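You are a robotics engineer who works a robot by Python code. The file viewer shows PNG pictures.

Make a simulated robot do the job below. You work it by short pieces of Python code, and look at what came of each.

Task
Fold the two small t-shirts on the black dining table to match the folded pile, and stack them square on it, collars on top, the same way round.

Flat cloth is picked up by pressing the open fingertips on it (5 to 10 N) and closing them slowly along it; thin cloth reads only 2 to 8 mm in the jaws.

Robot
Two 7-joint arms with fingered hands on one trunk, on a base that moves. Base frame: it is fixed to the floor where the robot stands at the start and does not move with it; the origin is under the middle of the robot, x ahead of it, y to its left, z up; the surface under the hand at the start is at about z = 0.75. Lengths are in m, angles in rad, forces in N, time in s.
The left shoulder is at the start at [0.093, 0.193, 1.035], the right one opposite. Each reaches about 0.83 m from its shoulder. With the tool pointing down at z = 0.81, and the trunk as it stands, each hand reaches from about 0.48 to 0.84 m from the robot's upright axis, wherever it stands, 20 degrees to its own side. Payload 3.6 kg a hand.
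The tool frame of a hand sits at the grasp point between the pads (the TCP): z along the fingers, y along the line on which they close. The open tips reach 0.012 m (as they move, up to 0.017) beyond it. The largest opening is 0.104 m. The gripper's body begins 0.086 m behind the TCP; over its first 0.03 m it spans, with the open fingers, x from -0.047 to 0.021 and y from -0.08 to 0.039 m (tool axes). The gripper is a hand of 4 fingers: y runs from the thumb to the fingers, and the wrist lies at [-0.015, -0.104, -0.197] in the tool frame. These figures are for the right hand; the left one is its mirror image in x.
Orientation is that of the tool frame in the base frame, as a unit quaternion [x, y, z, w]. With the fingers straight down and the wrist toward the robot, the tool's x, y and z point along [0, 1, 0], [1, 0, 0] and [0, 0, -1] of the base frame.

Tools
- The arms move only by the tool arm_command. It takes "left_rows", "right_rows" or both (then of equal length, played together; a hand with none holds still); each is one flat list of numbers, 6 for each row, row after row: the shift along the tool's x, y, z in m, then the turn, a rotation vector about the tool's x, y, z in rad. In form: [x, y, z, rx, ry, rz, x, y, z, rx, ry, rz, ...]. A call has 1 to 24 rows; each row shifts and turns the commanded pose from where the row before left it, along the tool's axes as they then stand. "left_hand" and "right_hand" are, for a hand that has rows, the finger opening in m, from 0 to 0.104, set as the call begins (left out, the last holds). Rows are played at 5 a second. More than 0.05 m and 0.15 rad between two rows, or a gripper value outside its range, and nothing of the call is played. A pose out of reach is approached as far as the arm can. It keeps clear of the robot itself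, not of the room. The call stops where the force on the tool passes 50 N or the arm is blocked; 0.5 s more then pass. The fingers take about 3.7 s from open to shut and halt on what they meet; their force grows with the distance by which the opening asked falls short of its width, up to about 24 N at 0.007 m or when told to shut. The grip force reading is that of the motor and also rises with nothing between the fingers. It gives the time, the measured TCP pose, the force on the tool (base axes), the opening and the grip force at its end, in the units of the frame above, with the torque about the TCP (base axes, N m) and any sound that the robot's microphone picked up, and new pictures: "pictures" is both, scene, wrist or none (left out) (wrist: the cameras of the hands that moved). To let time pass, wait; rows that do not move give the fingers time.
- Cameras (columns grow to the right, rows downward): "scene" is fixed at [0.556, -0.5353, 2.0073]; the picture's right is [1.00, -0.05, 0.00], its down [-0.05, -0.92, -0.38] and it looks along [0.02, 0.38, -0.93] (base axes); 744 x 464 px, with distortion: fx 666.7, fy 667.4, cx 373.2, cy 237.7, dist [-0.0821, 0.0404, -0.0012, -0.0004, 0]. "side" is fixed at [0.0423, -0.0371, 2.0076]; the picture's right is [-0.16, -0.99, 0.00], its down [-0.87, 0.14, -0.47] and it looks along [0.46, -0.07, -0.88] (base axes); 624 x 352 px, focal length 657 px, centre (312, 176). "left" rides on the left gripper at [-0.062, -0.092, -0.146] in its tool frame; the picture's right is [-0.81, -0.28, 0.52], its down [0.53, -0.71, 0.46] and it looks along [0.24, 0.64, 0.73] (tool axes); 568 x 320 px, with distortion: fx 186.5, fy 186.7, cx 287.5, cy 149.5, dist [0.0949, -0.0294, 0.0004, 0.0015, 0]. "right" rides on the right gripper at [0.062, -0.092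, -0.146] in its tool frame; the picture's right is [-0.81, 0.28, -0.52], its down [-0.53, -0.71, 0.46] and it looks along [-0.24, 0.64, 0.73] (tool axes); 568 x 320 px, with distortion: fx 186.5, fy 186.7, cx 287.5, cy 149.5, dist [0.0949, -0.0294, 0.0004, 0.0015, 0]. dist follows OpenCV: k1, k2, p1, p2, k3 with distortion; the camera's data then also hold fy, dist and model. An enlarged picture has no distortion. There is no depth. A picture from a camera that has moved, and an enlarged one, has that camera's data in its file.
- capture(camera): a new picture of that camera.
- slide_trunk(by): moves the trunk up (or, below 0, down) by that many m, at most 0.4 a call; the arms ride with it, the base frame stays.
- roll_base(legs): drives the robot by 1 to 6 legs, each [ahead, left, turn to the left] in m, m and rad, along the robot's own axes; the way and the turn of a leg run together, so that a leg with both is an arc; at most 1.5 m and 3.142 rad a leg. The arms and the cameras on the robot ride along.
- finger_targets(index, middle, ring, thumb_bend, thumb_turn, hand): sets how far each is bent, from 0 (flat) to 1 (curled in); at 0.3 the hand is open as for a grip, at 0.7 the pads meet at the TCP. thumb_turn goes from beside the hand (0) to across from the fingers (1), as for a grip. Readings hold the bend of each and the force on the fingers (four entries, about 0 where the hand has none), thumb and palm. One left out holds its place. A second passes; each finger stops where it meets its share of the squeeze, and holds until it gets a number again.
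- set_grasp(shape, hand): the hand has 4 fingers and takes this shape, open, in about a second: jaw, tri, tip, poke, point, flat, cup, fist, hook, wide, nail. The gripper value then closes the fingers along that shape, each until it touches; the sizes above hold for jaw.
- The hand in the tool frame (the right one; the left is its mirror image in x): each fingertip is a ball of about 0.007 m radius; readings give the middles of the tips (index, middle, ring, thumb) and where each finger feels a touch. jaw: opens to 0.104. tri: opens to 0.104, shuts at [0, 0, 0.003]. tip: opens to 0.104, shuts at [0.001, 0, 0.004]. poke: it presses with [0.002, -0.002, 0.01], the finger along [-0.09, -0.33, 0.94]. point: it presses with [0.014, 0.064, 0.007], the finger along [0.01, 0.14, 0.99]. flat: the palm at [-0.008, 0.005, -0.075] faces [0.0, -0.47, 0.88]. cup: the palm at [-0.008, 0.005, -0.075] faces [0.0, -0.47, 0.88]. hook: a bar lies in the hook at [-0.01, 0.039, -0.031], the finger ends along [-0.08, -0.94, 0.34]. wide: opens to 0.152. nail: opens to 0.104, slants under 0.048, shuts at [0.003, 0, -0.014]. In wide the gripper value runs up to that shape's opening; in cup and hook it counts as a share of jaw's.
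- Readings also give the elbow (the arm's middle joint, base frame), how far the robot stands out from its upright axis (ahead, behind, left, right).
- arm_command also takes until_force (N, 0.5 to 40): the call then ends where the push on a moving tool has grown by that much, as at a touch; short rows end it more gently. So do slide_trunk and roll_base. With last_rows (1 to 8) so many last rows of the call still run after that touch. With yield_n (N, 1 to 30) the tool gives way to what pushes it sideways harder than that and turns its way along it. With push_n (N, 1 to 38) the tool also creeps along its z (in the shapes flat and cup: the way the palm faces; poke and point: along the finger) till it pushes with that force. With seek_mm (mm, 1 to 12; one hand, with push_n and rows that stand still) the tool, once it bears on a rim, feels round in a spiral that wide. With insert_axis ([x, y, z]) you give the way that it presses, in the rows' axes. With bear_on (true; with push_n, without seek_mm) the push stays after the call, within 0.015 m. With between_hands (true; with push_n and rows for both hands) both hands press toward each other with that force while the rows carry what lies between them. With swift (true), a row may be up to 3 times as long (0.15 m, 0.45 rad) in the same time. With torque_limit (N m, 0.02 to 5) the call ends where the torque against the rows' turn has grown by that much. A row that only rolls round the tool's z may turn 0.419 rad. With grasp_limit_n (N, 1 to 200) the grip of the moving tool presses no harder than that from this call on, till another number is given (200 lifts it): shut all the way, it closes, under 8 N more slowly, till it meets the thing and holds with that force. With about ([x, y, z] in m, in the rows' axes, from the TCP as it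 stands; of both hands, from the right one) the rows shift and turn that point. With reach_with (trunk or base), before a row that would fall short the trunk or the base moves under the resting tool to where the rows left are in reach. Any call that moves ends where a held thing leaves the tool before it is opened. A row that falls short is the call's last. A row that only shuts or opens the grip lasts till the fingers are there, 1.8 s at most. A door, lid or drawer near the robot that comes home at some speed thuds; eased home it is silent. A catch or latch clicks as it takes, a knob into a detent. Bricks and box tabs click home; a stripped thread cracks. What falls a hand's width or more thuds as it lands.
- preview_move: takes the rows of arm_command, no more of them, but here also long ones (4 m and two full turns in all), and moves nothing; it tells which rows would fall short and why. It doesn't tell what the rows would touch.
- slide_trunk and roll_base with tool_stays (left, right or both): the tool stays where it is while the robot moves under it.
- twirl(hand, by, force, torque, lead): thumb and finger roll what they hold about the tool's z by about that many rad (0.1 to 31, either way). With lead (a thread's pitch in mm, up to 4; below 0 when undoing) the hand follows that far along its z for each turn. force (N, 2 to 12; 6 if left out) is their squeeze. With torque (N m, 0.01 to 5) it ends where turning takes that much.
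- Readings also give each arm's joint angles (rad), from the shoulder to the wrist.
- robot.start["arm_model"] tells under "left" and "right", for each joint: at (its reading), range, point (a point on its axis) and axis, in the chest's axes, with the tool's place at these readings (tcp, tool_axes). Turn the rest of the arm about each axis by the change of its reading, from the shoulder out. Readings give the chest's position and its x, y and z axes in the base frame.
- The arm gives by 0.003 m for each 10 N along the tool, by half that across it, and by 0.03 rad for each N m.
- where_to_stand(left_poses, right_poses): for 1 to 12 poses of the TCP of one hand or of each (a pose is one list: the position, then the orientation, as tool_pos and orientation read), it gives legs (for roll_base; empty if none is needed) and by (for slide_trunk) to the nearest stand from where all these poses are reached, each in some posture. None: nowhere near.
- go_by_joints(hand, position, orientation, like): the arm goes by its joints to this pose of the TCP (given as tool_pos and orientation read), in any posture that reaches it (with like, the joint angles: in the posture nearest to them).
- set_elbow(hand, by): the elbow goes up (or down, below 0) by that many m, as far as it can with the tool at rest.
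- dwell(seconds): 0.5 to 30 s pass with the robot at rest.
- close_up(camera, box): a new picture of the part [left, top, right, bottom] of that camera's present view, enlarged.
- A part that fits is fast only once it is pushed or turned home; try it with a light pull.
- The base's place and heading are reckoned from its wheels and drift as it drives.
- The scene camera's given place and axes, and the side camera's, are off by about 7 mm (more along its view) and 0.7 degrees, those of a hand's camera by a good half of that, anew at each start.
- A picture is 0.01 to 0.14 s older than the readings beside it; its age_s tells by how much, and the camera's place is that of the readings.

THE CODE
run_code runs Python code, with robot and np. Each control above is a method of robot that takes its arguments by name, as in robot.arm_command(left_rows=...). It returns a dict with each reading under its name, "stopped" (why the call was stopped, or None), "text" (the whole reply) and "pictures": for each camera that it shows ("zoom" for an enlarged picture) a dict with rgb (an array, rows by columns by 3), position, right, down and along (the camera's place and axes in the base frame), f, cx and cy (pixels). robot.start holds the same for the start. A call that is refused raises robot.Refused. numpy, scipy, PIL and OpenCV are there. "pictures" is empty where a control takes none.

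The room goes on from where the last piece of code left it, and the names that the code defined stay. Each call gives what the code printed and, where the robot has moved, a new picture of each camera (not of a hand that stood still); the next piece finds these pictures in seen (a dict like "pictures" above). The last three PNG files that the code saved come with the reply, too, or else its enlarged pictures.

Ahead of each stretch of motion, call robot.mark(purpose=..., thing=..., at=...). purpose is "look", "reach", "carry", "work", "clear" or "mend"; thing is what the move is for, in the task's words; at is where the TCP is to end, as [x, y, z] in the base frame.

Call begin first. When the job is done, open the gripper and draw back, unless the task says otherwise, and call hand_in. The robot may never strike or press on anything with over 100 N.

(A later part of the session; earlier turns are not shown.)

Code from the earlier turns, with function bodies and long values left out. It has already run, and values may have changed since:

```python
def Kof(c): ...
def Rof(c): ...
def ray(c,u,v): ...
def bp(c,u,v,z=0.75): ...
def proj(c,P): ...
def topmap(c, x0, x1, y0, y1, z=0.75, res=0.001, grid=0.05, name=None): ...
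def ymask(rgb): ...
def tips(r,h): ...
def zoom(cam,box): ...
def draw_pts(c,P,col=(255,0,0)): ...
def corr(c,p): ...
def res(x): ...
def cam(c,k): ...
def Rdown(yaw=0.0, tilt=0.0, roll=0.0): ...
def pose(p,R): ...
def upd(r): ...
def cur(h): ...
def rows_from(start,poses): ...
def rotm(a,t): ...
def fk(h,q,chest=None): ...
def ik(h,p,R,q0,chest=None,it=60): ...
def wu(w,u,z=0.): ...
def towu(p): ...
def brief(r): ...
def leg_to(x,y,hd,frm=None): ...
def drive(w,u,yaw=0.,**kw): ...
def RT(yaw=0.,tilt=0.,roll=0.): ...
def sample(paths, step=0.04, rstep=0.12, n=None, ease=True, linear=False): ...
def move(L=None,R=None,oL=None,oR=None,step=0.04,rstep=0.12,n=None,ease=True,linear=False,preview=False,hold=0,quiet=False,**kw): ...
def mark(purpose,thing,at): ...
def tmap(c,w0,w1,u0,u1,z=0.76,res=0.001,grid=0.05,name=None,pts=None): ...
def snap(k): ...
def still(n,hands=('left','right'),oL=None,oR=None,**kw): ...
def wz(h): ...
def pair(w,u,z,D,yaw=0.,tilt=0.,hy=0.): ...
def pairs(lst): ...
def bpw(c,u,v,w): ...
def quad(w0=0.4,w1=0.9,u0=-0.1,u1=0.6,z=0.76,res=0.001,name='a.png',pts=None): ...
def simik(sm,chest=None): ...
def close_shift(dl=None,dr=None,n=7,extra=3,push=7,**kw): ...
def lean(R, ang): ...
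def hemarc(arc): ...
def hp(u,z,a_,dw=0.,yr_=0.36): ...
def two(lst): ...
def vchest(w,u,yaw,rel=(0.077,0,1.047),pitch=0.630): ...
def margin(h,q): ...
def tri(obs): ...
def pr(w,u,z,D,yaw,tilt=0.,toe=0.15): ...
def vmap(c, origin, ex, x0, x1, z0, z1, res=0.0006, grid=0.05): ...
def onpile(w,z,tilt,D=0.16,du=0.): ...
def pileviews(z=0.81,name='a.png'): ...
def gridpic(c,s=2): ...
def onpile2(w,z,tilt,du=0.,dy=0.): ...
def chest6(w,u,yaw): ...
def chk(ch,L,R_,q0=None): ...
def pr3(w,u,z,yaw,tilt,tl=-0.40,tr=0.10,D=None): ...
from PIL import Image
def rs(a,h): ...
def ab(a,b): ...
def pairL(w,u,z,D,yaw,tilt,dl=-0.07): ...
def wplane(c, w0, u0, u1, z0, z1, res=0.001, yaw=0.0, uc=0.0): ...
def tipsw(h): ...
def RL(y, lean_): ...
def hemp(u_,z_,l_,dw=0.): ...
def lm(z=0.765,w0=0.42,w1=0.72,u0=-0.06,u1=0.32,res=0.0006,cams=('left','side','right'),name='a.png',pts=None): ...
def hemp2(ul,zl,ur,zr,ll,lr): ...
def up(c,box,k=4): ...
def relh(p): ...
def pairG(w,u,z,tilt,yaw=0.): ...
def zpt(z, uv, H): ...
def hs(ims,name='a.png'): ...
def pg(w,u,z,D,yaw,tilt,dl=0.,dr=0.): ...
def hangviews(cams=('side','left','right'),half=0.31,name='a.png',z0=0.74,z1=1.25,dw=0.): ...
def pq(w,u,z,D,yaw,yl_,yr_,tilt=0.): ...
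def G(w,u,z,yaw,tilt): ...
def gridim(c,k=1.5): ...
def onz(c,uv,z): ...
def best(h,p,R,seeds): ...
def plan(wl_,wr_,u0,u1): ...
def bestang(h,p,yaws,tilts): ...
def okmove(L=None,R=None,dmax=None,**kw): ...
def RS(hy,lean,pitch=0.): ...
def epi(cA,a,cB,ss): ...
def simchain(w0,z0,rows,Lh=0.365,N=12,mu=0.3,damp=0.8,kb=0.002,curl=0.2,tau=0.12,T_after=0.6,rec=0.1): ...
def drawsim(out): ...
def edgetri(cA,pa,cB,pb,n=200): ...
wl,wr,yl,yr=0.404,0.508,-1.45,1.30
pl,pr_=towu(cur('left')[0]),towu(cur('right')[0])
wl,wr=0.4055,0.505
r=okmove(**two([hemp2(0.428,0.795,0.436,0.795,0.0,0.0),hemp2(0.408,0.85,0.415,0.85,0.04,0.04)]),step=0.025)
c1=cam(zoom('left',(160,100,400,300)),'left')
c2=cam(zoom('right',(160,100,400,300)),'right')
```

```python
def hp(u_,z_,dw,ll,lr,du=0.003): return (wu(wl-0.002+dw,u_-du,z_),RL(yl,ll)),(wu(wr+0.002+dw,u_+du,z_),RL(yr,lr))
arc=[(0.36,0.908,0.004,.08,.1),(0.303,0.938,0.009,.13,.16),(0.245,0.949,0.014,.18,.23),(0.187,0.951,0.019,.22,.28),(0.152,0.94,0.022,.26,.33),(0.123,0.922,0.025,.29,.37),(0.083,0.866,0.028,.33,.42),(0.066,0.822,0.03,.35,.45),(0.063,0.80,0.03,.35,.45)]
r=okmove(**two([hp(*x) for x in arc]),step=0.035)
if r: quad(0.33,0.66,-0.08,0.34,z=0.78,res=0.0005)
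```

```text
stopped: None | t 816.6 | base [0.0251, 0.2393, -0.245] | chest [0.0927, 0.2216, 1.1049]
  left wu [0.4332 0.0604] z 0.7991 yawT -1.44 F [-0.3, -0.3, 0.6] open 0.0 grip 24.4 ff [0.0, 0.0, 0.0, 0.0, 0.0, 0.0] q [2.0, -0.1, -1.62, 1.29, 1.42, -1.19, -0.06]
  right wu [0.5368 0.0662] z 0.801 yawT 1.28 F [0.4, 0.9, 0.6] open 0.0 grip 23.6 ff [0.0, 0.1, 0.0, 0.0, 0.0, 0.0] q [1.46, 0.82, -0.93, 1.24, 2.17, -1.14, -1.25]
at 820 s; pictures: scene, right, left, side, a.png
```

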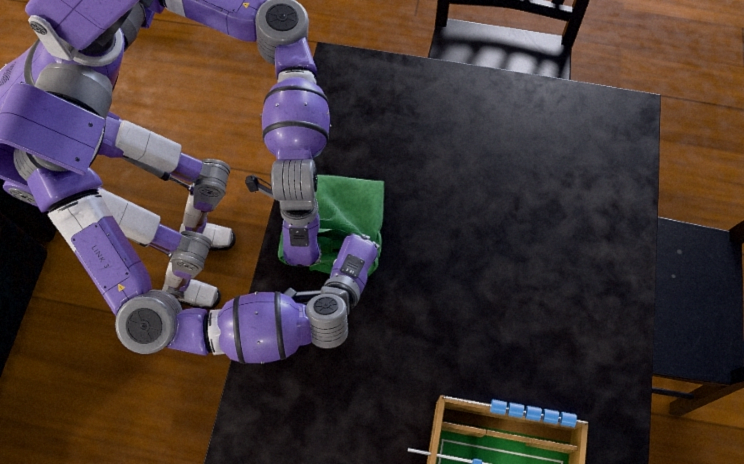

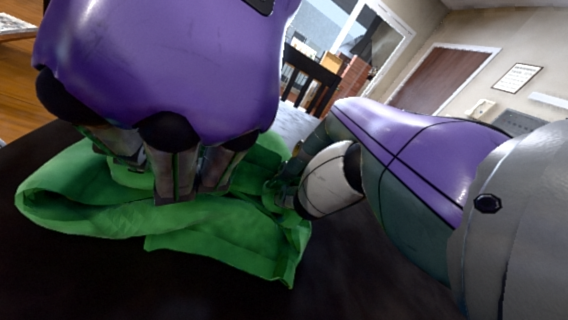

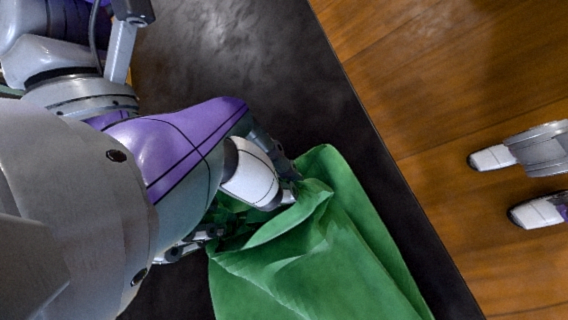

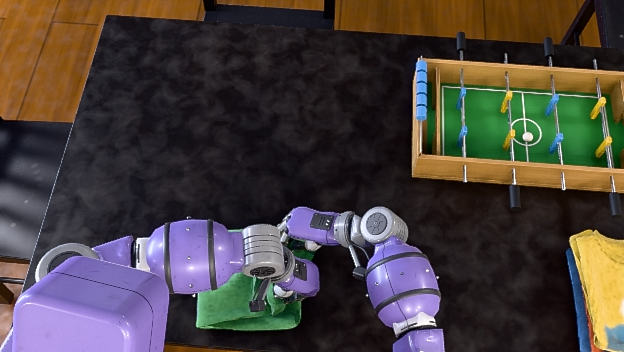

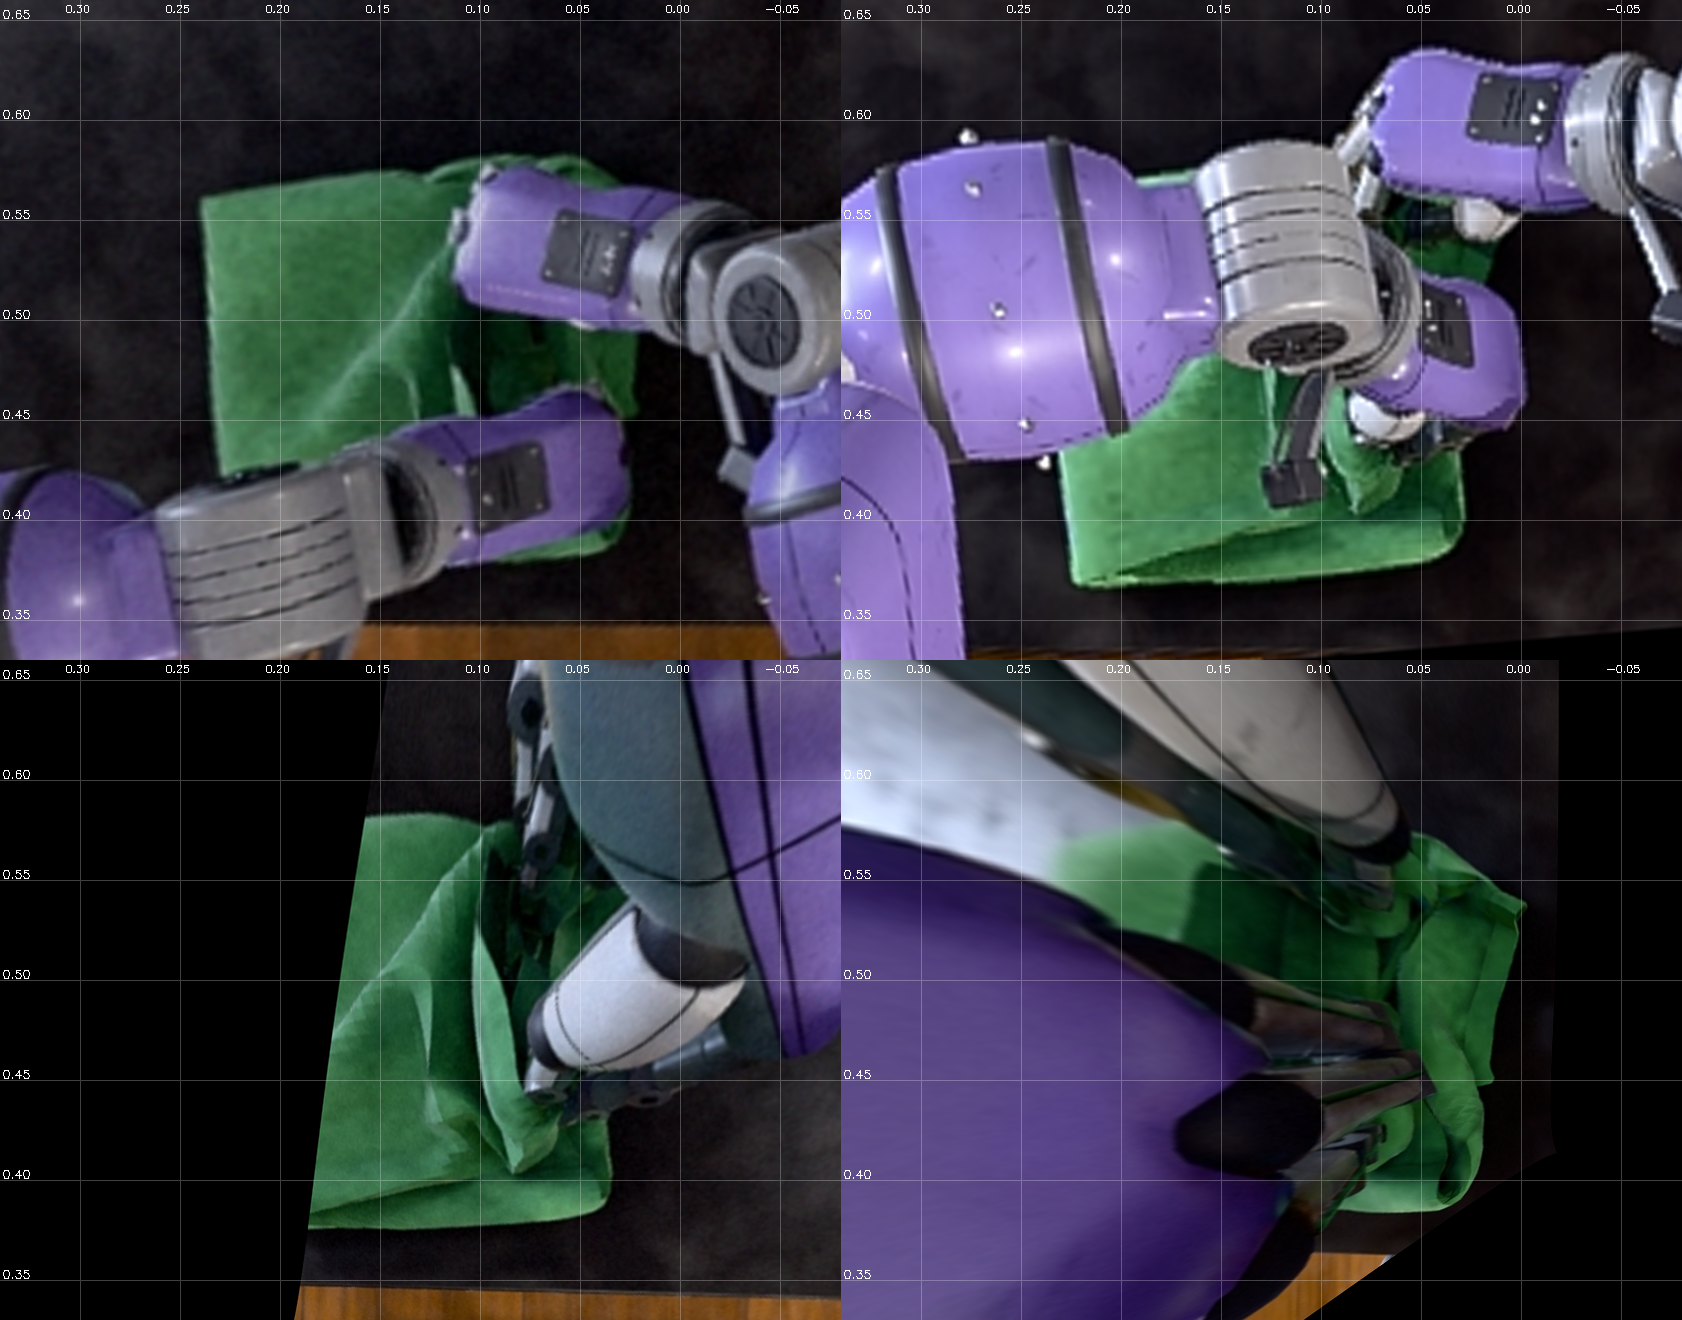

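```python
mark('clear','green t-shirt',wu(0.49,0.04,0.87))
r=okmove(**two([hp(0.047,0.80,0.03,.33,.42),hp(0.030,0.802,0.03,.3,.38)]),oL=0.04,oR=0.04,n=8,ease=False)
if r: r=okmove(L=[(wu(0.433,0.022,0.83),RL(yl,0.25)),(wu(0.43,0.06,0.885),RL(-1.2,0.1))],R=[(wu(0.538,0.028,0.83),RL(yr,0.3)),(wu(0.575,0.02,0.89),RL(1.25,0.15))])
quad(0.33,0.66,-0.08,0.34,z=0.78,res=0.0005)
```

```text
stopped: None | t 823.1 | base [0.0251, 0.2393, -0.245] | chest [0.0927, 0.2215, 1.1048]
  left wu [0.4334 0.0276] z 0.8022 yawT -1.44 F [-0.2, -0.5, 0.4] open 0.0413 grip 0.0 ff [0.0, 0.1, 0.1, 0.0, 0.0, 0.1] q [1.98, -0.18, -1.6, 1.2, 1.41, -1.16, -0.08]
  right wu [0.5371 0.0324] z 0.8015 yawT 1.28 F [0.6, 0.4, 0.3] open 0.0406 grip 0.1 ff [0.1, 0.0, 0.0, 0.0, 0.0, 0.0] q [1.48, 0.86, -0.92, 1.22, 2.14, -1.2, -1.26]
stopped: None | t 825.1 | base [0.0251, 0.2393, -0.245] | chest [0.0927, 0.2215, 1.1048]
  left wu [0.4305 0.0598] z 0.8854 yawT -1.19 F [0.3, -0.3, 0.3] open 0.0413 grip 0.0 ff [0.0, 0.0, 0.0, 0.1, 0.0, 0.0] q [2.08, 0.1, -1.51, 1.63, 1.28, -1.12, 0.38]
  right wu [0.5747 0.0202] z 0.8902 yawT 1.25 F [0.5, 0.5, 0.4] open 0.0406 grip 0.0 ff [0.0, 0.1, 0.1, 0.0, 0.0, 0.0] q [1.8, 0.83, -1.03, 1.22, 1.92, -1.31, -0.97]
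at 825 s; pictures: scene, right, left, side, a.png
```

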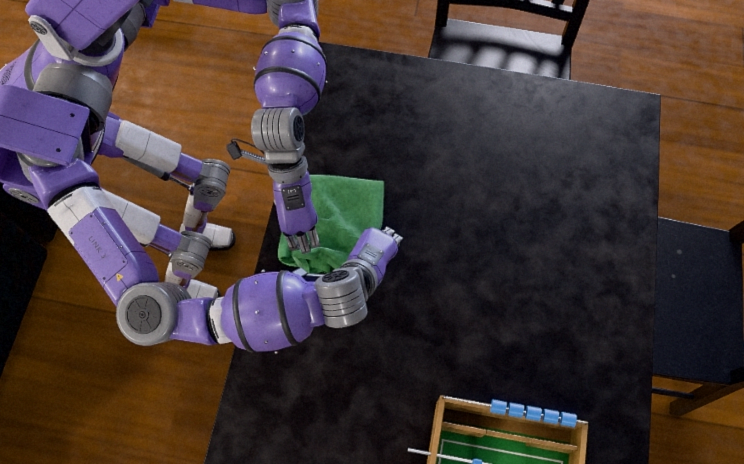

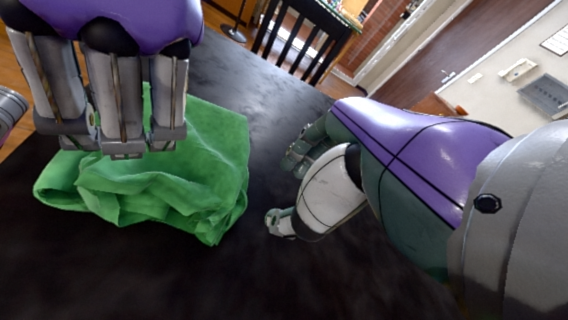

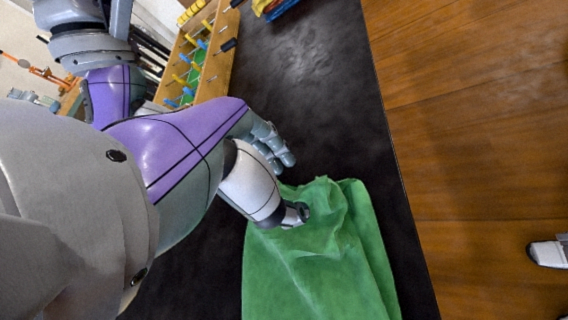

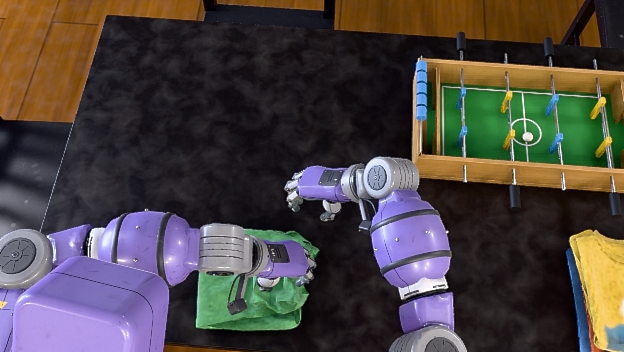

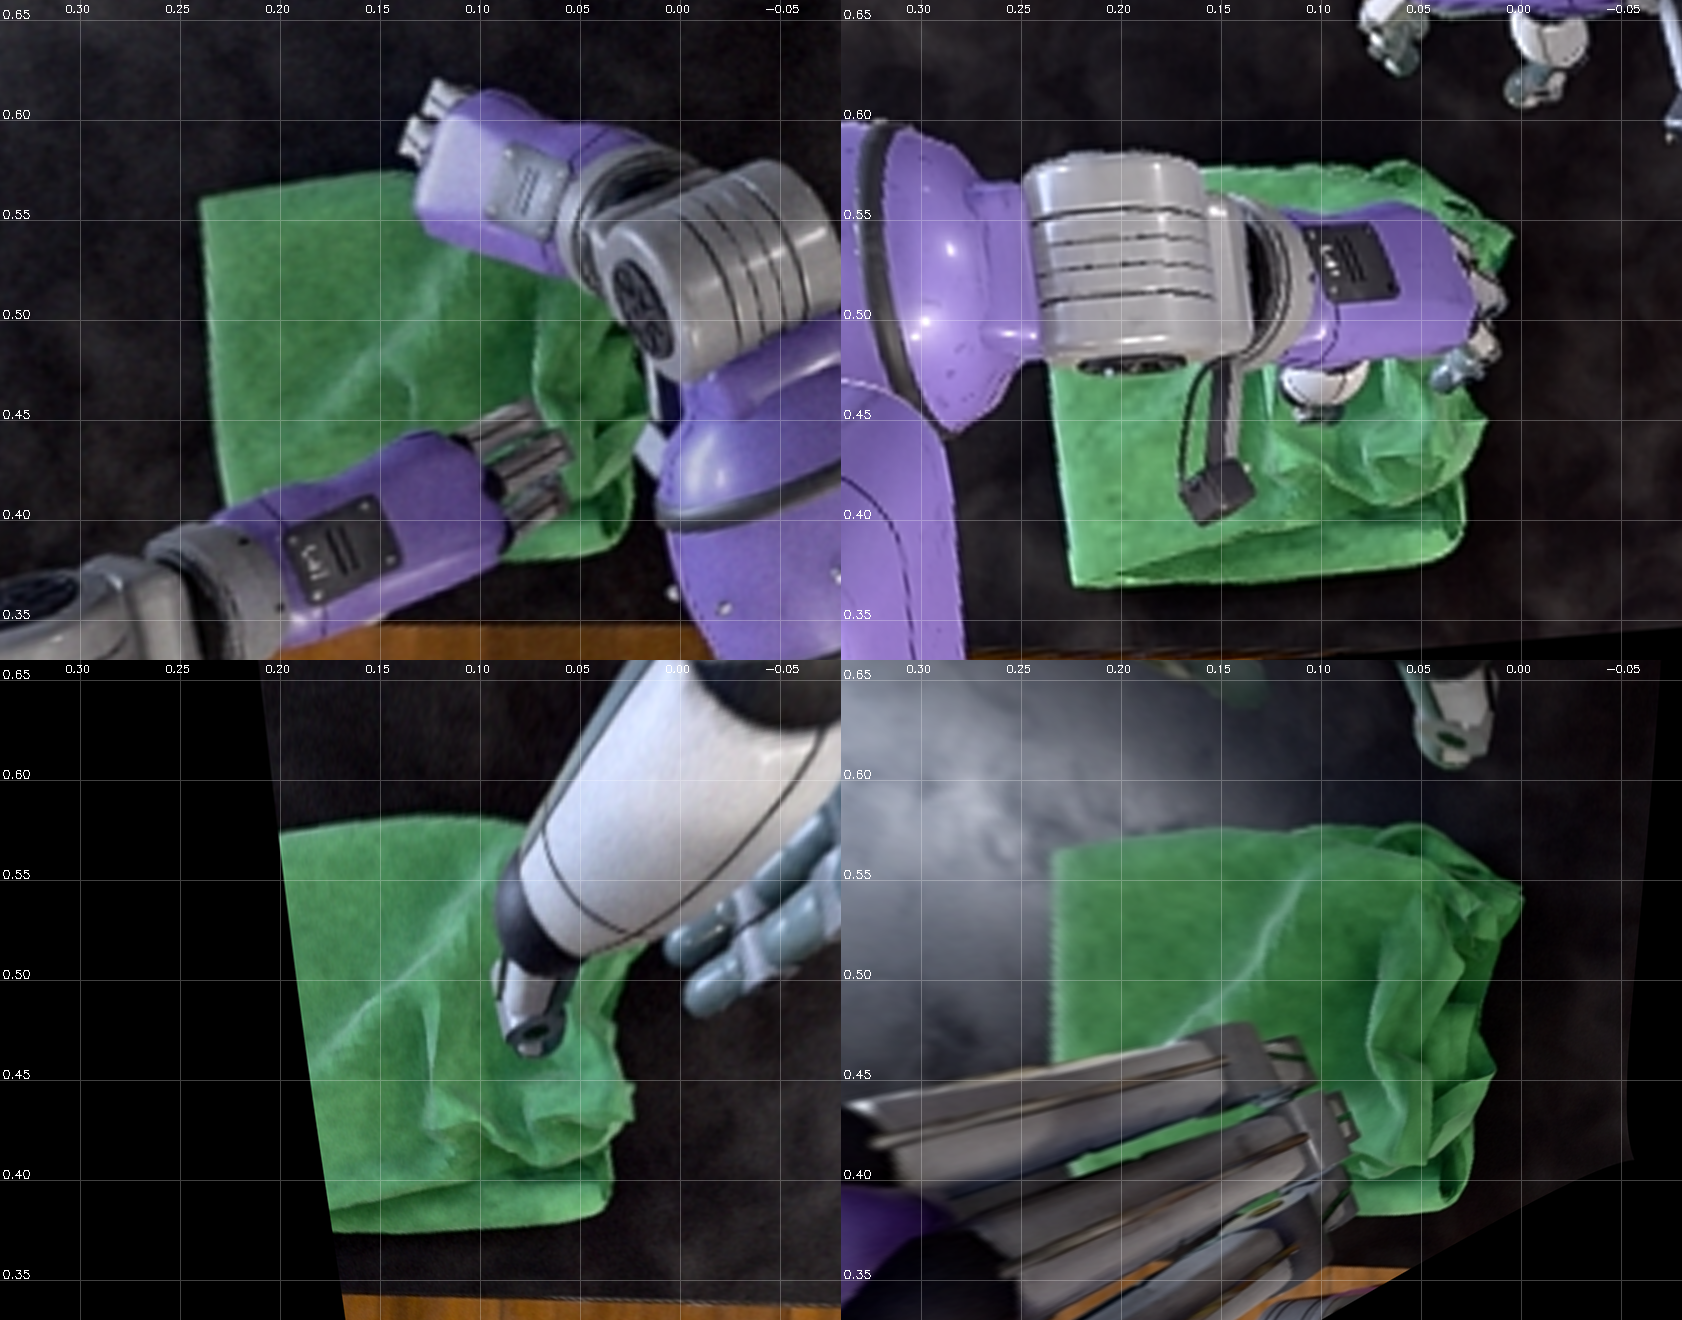

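```python
mark('reach','folded green t-shirt',wu(0.4715,0.222,0.77))
a,b=pr(0.55,0.235,0.89,0.1437,1.006)
r=okmove(L=[(wu(0.445,0.21,0.90),RT(-0.35,0.0)),(wu(0.47,0.28,0.90),RT(0.35,0.0)),a],R=[(wu(0.61,0.06,0.90),RL(1.22,0.08)),(wu(0.62,0.13,0.895),RL(1.18,0.03)),b],oL=0.048,oR=0.048,rstep=0.14)
if r:
    drive(0.013,-0.134,0.66)
    pts=[t[:2] for t in tipsw('left')+tipsw('right')]; print(tipsw('left'),tipsw('right'))
    quad(0.33,0.66,-0.08,0.34,z=0.77,res=0.0005,pts=pts)
```

```text
stopped: None | t 829.4 | base [0.0251, 0.2393, -0.245] | chest [0.0922, 0.2216, 1.1087]
  left wu [0.4889 0.2729] z 0.8895 yawT 0.85 F [0.3, 0.0, 0.4] open 0.0476 grip 0.0 ff [0.1, 0.1, 0.0, 0.0, 0.0, 0.0] q [2.29, 0.27, -1.77, 1.79, 1.22, -1.85, 2.33]
  right wu [0.6107 0.1966] z 0.8899 yawT 1.16 F [0.5, 0.5, 0.3] open 0.0473 grip 0.1 ff [0.0, 0.0, 0.0, 0.0, 0.1, 0.1] q [1.94, 0.44, -1.23, 1.17, 1.61, -1.16, -0.52]
stopped: None | t 833.2 | base [-0.0214, -0.1301, 0.394] | chest [0.0419, -0.1054, 1.1087]
  left wu [0.407 0.207] z 0.8904 yawT 1.49 F [0.4, -0.2, 0.4] open 0.0476 grip 0.0 ff [0.0, 0.1, 0.0, 0.1, 0.0, 0.0] q [2.29, 0.27, -1.77, 1.79, 1.22, -1.85, 2.33]
  right wu [0.55   0.2184] z 0.8902 yawT 1.80 F [0.1, 0.6, 0.3] open 0.0473 grip 0.0 ff [0.0, 0.0, 0.0, 0.1, 0.0, 0.0] q [1.94, 0.44, -1.23, 1.17, 1.61, -1.16, -0.52]
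[[0.416, 0.237, 0.886], [0.399, 0.239, 0.886], [0.382, 0.241, 0.891], [0.404, 0.175, 0.888]] [[0.537, 0.247, 0.886], [0.554, 0.252, 0.886], [0.569, 0.256, 0.89], [0.558, 0.187, 0.887]]
at 833 s; pictures: scene, right, left, side, a.png
```

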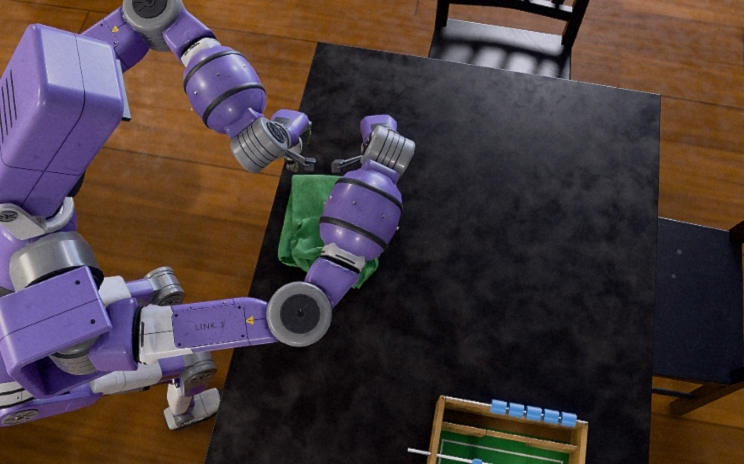

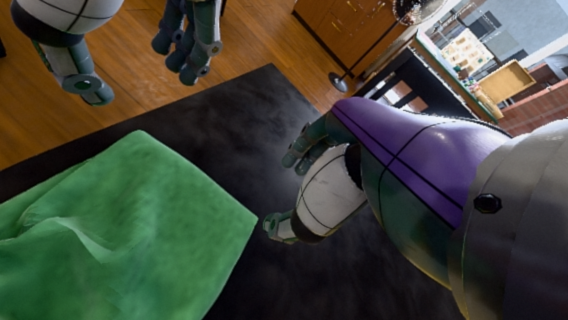

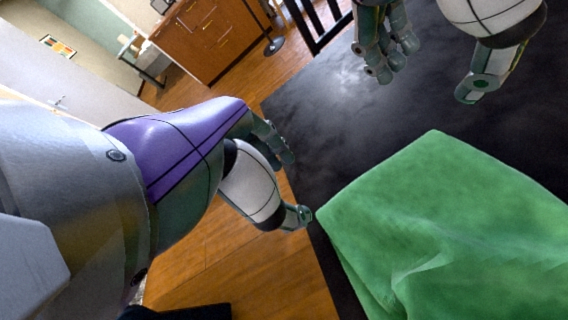

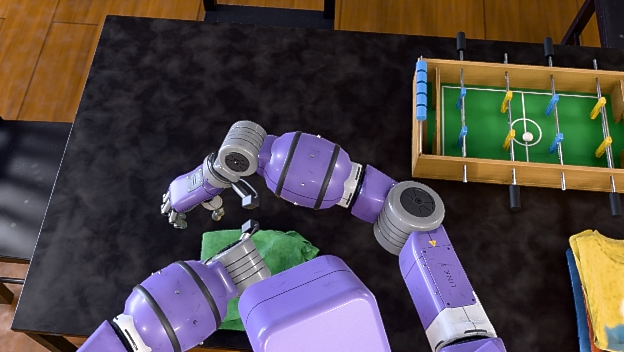

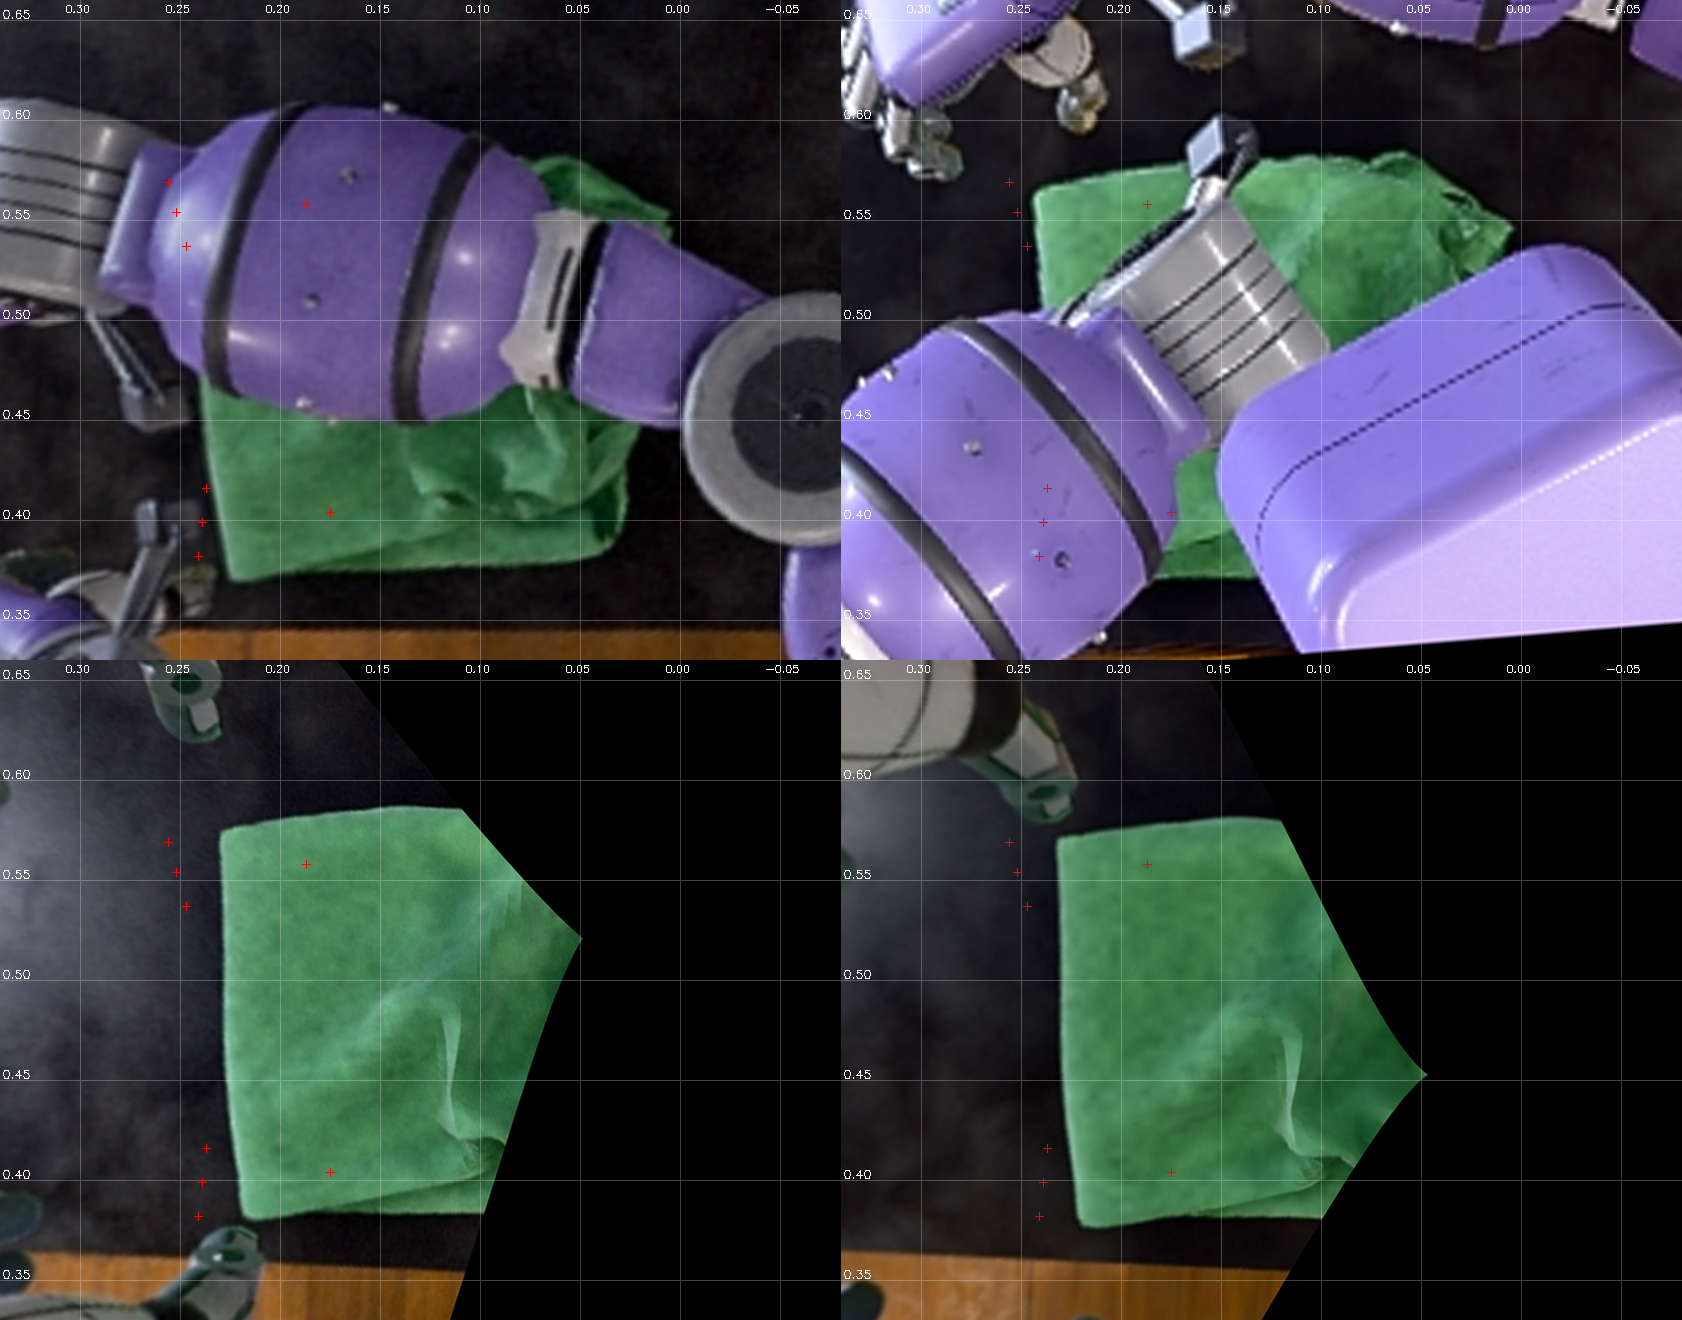

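```python
a,b=pr(0.480,0.220,0.787,0.140,1.63)
okmove(L=[a],R=[b],quiet=True)
still(7,push_n=7); print(tipsw('left'),tipsw('right'))
close_shift(-0.02,-0.02,n=8)
pl,pr_=towu(cur('left')[0]),towu(cur('right')[0]); D2=float(np.linalg.norm(pl-pr_)); print(pl,pr_,D2)
mark('carry','folded green t-shirt',wu(0.40,-0.602,0.848))
r=okmove(**two([pr(0.481,.198,.80,D2,1.63),pr(0.482,.17,.89,D2,1.61,.03)]),step=0.03)
c1=cam(zoom('left',(200,80,568,320)),'left'); c2=cam(zoom('right',(0,80,368,320)),'right')
Image.fromarray(np.hstack([gridim(c1,1.6),gridim(c2,1.6)])).save('a.png')
```

```text
stopped: None | t 836.4 | base [-0.0213, -0.1302, 0.394] | chest [0.0421, -0.1057, 1.1096]
  left wu [0.4098 0.2156] z 0.7679 yawT 1.48 F [0.3, -0.3, 0.6] open 0.0476 grip 0.0 ff [0.0, 0.1, 0.0, 0.1, 0.0, 0.0] q [2.12, 0.22, -1.97, 1.68, 1.04, -1.64, 2.4]
  right wu [0.5505 0.2237] z 0.7706 yawT 1.78 F [0.0, 0.5, 2.3] open 0.0473 grip 0.0 ff [0.1, 0.0, 0.0, 0.0, 0.0, 0.0] q [1.76, 0.37, -1.27, 1.04, 1.55, -0.97, -0.64]
[[0.419, 0.246, 0.764], [0.402, 0.247, 0.764], [0.385, 0.249, 0.768], [0.407, 0.184, 0.765]] [[0.538, 0.253, 0.766], [0.556, 0.257, 0.767], [0.57, 0.261, 0.77], [0.558, 0.192, 0.767]]
stopped: None | t 839.4 | base [-0.0213, -0.1302, 0.394] | chest [0.0414, -0.1061, 1.1096]
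  left wu [0.4089 0.1956] z 0.7655 yawT 1.48 F [1.5, -0.5, 6.9] open 0.0 grip 24.1 ff [0.0, 0.1, 0.0, 0.0, 0.1, 0.0] q [2.1, 0.18, -1.96, 1.69, 1.04, -1.67, 2.44]
  right wu [0.5538 0.2049] z 0.7698 yawT 1.78 F [-0.7, 1.1, 6.9] open 0.0 grip 23.8 ff [0.1, 0.0, 0.0, 0.1, 0.0, 0.0] q [1.74, 0.44, -1.26, 1.12, 1.55, -0.97, -0.63]
left [[-0.0065, 0.0028, 0.0038], [0.013, 0.0016, 0.0038], [0.0276, 0.0001, 0.0018], [-0.0002, -0.0108, 0.0036]]
right [[0.0069, 0.0029, 0.0047], [-0.0119, 0.0051, 0.0048], [-0.0271, -0.0008, 0.0007], [0.0004, -0.0144, 0.0044]]
[0.40885179 0.1955701 ] [0.55380659 0.20491646] 0.1452558088339327
stopped: None | t 841.8 | base [-0.0213, -0.1301, 0.394] | chest [0.0425, -0.1054, 1.109]
  left wu [0.4087 0.1673] z 0.8864 yawT 1.46 F [1.0, -0.5, -0.2] open 0.0 grip 23.6 ff [0.0, 0.1, 0.0, 0.1, 0.0, 0.1] q [2.36, 0.15, -1.85, 1.81, 1.29, -1.81, 2.43]
  right wu [0.5559 0.1727] z 0.8856 yawT 1.76 F [0.0, 0.8, 0.1] open 0.0 grip 24.0 ff [0.1, 0.1, 0.1, 0.0, 0.1, 0.1] q [1.88, 0.61, -1.2, 1.38, 1.6, -1.13, -0.45]
at 843 s; pictures: scene, right, left, side, a.png
```

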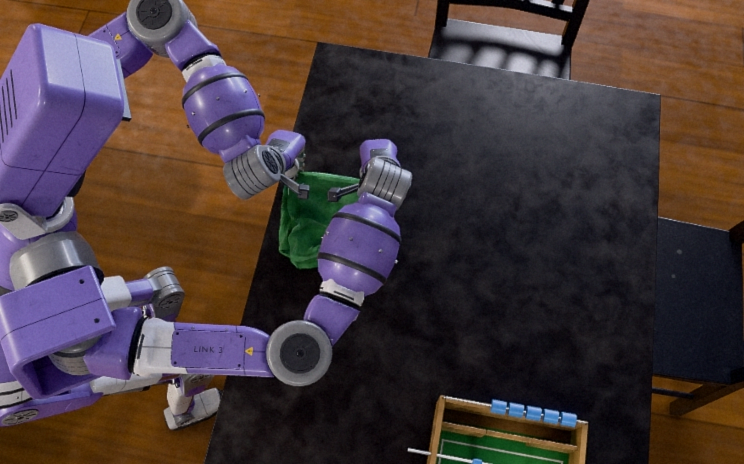

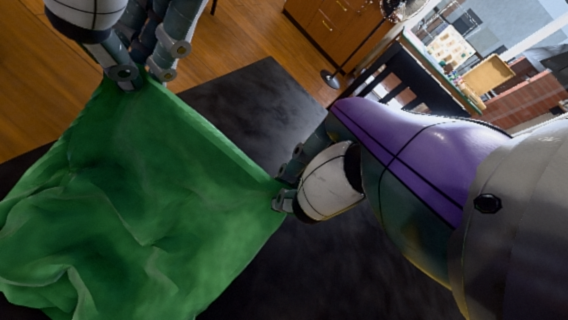

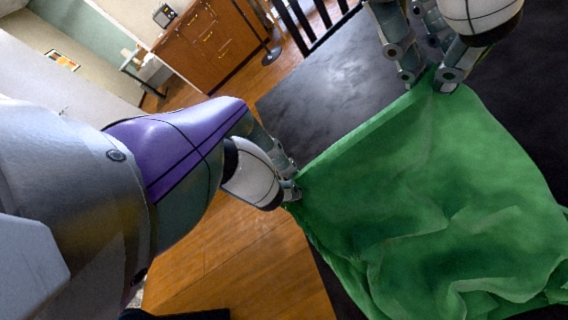

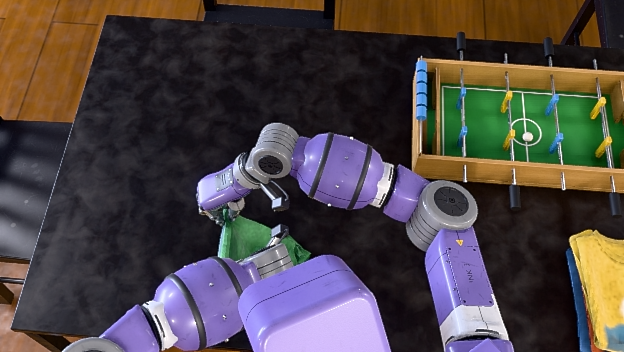

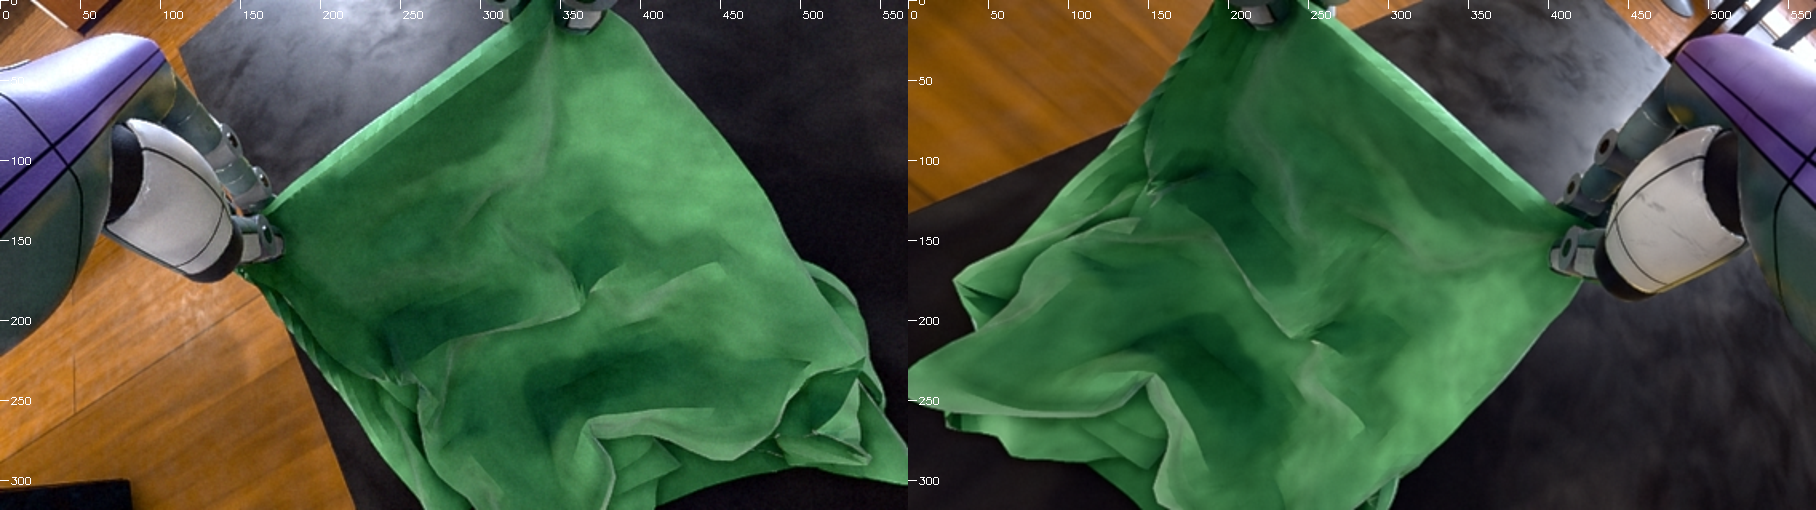

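```python
D2=0.1455
r=okmove(**two([pr(0.474,.14,1.02,D2,1.44,.1),pr(0.458,.155,1.10,D2,1.05,.18),pr(0.452,.194,1.15,D2,.635,.22)]),dmax=0.149)
if r:
    hangviews(cams=('scene','left','right'),half=0.2,z0=0.8,z1=1.25,name='a.png')
    Image.fromarray(gridim(cam(zoom('scene',(230,40,420,240)),'scene'),2)).save('b.png')
```

```text
stopped: None | t 846.5 | base [-0.0213, -0.1302, 0.394] | chest [0.0425, -0.1056, 1.1088]
  left wu [0.4088 0.2537] z 1.1505 yawT 0.49 F [0.9, -0.5, -0.1] open 0.0 grip 23.9 ff [0.1, 0.0, 0.1, 0.1, 0.0, 0.0] q [2.61, 0.68, -1.4, 1.88, 1.3, -1.48, 1.08]
  right wu [0.4949 0.1348] z 1.1503 yawT 0.78 F [0.0, 0.8, -0.4] open 0.0 grip 24.3 ff [0.0, 0.0, 0.0, 0.0, 0.1, 0.0] q [2.43, 0.64, -1.18, 1.89, 1.2, -1.64, 1.04]
at 848 s; pictures: scene, right, left, side, a.png, b.png
```

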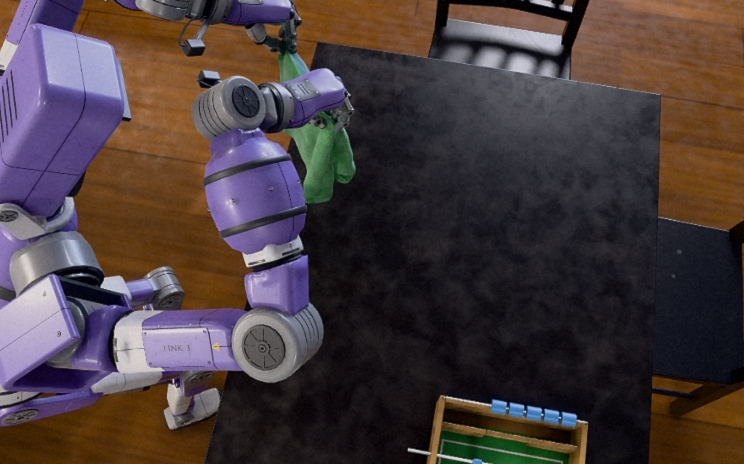

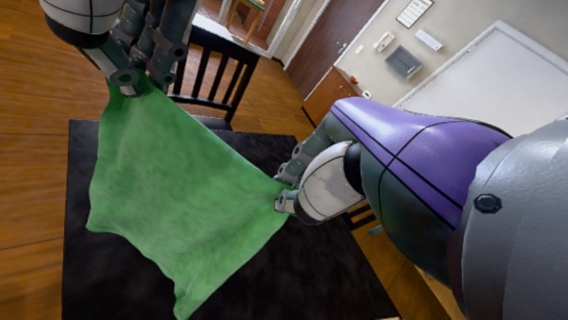

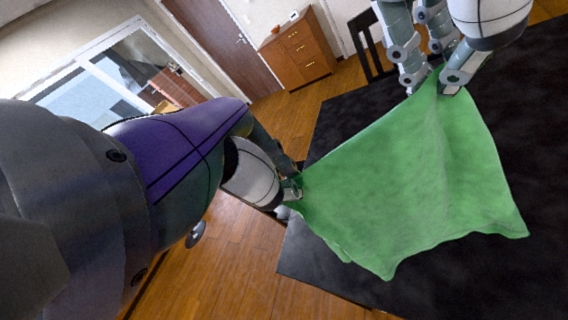

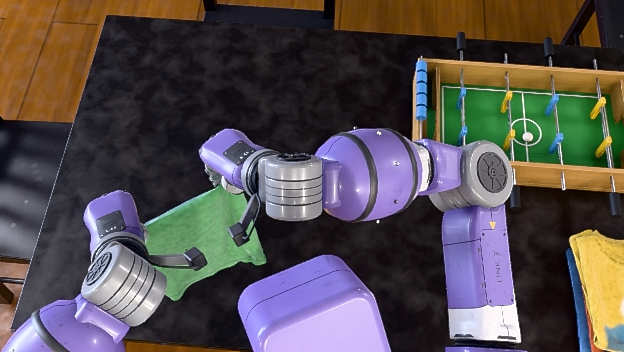

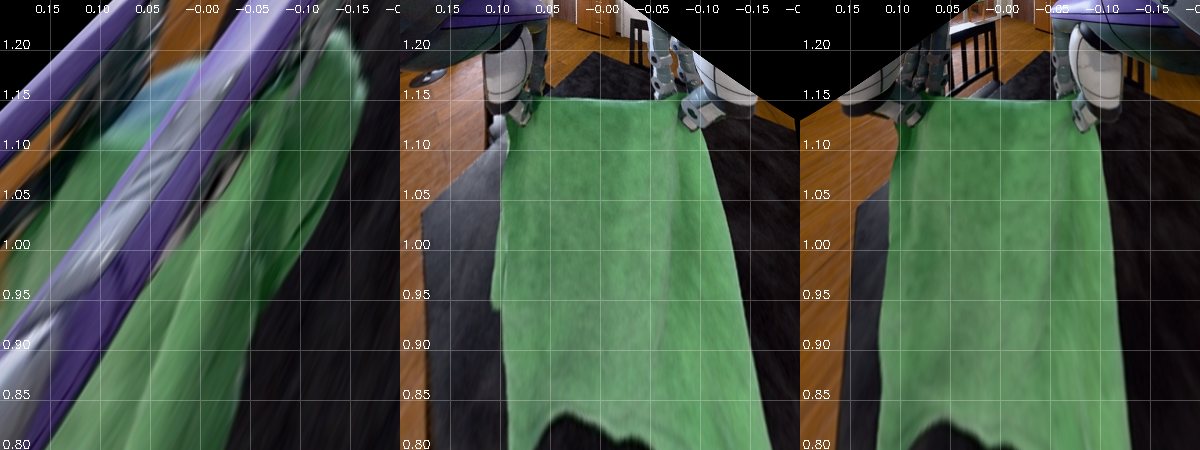

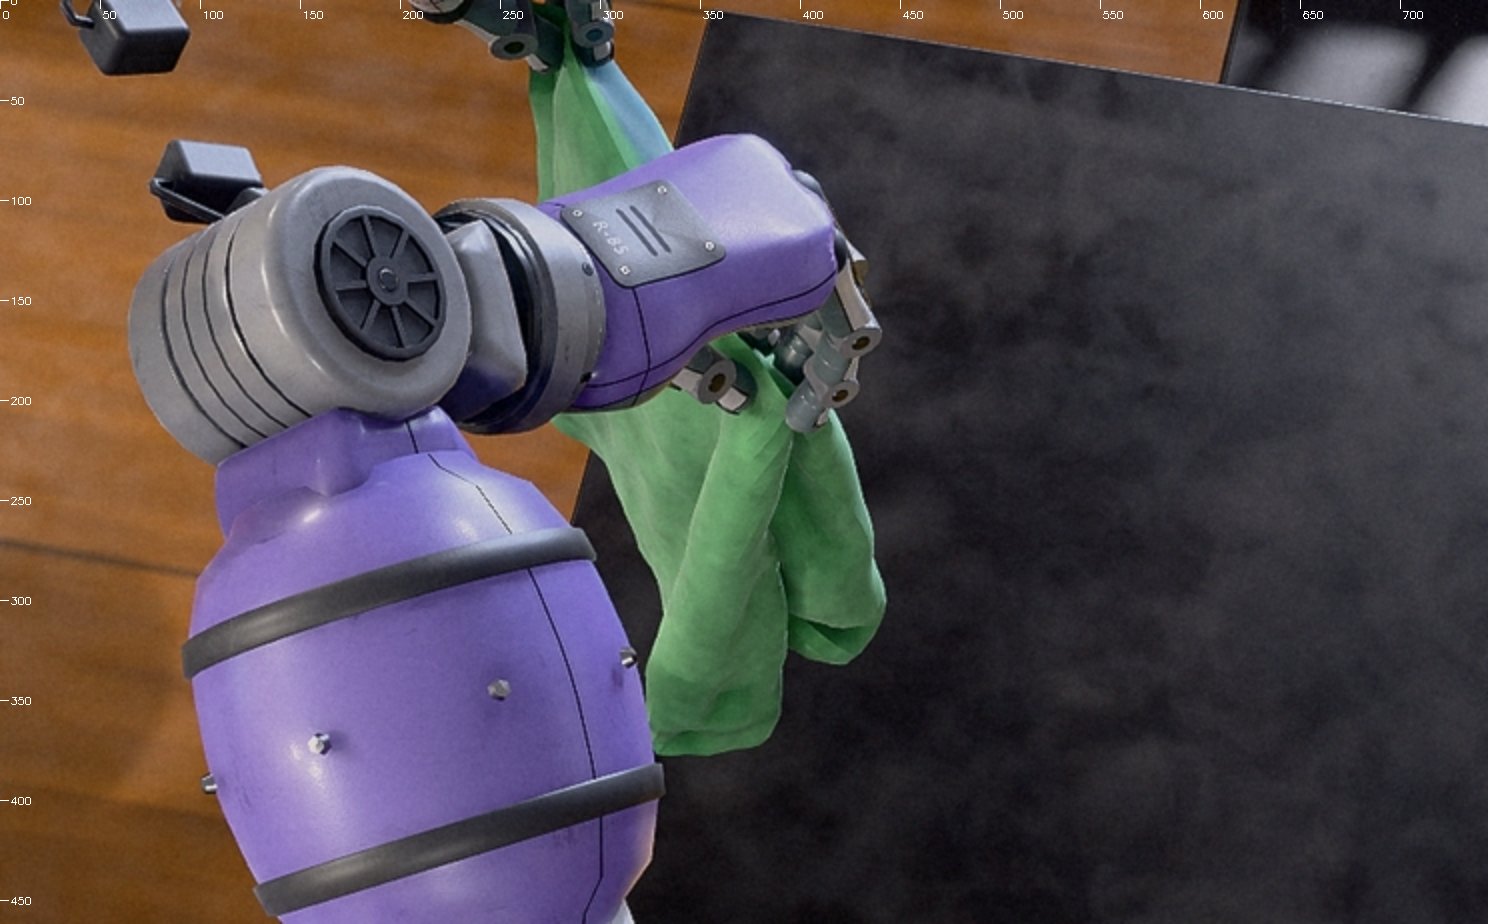

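```python
cl=snap('left'); cr=snap('right'); sd=snap('side')
def relh(p):
    pl,pr_=towu(cur('left')[0]),towu(cur('right')[0]); m=(pl+pr_)/2; d=(pl-pr_)/np.linalg.norm(pl-pr_); f=np.array([d[1],-d[0]])
    q=np.array(p[:2])-m; return np.round([q@f,q@d,p[2]-cur('left')[0][2]],3)
for a,b in [((389,281),(87,228)),((528,235),(183,319)),((476,231),(172,280)),((398,263),(113,232)),((440,243),(145,256))]:
    p,e=tri([(cl,a),(cr,b)]); print(relh(p),e)
Image.fromarray(np.vstack([gridim(cl,2),gridim(cr,2)])).save('a.png')
Image.fromarray(gridim(cam(zoom('side',(120,160,300,320)),'side'),2)).save('b.png')
```

```text
[-0.047  0.066 -0.192] [0.5 0.6]
[-0.069 -0.085 -0.199] [1.6 1.5]
[-0.052 -0.046 -0.17 ] [0.8 0.8]
[-0.038  0.043 -0.189] [0.3 0.3]
[-0.052 -0.007 -0.15 ] [0.3 0.3]
at 848 s; pictures: a.png, b.png
```

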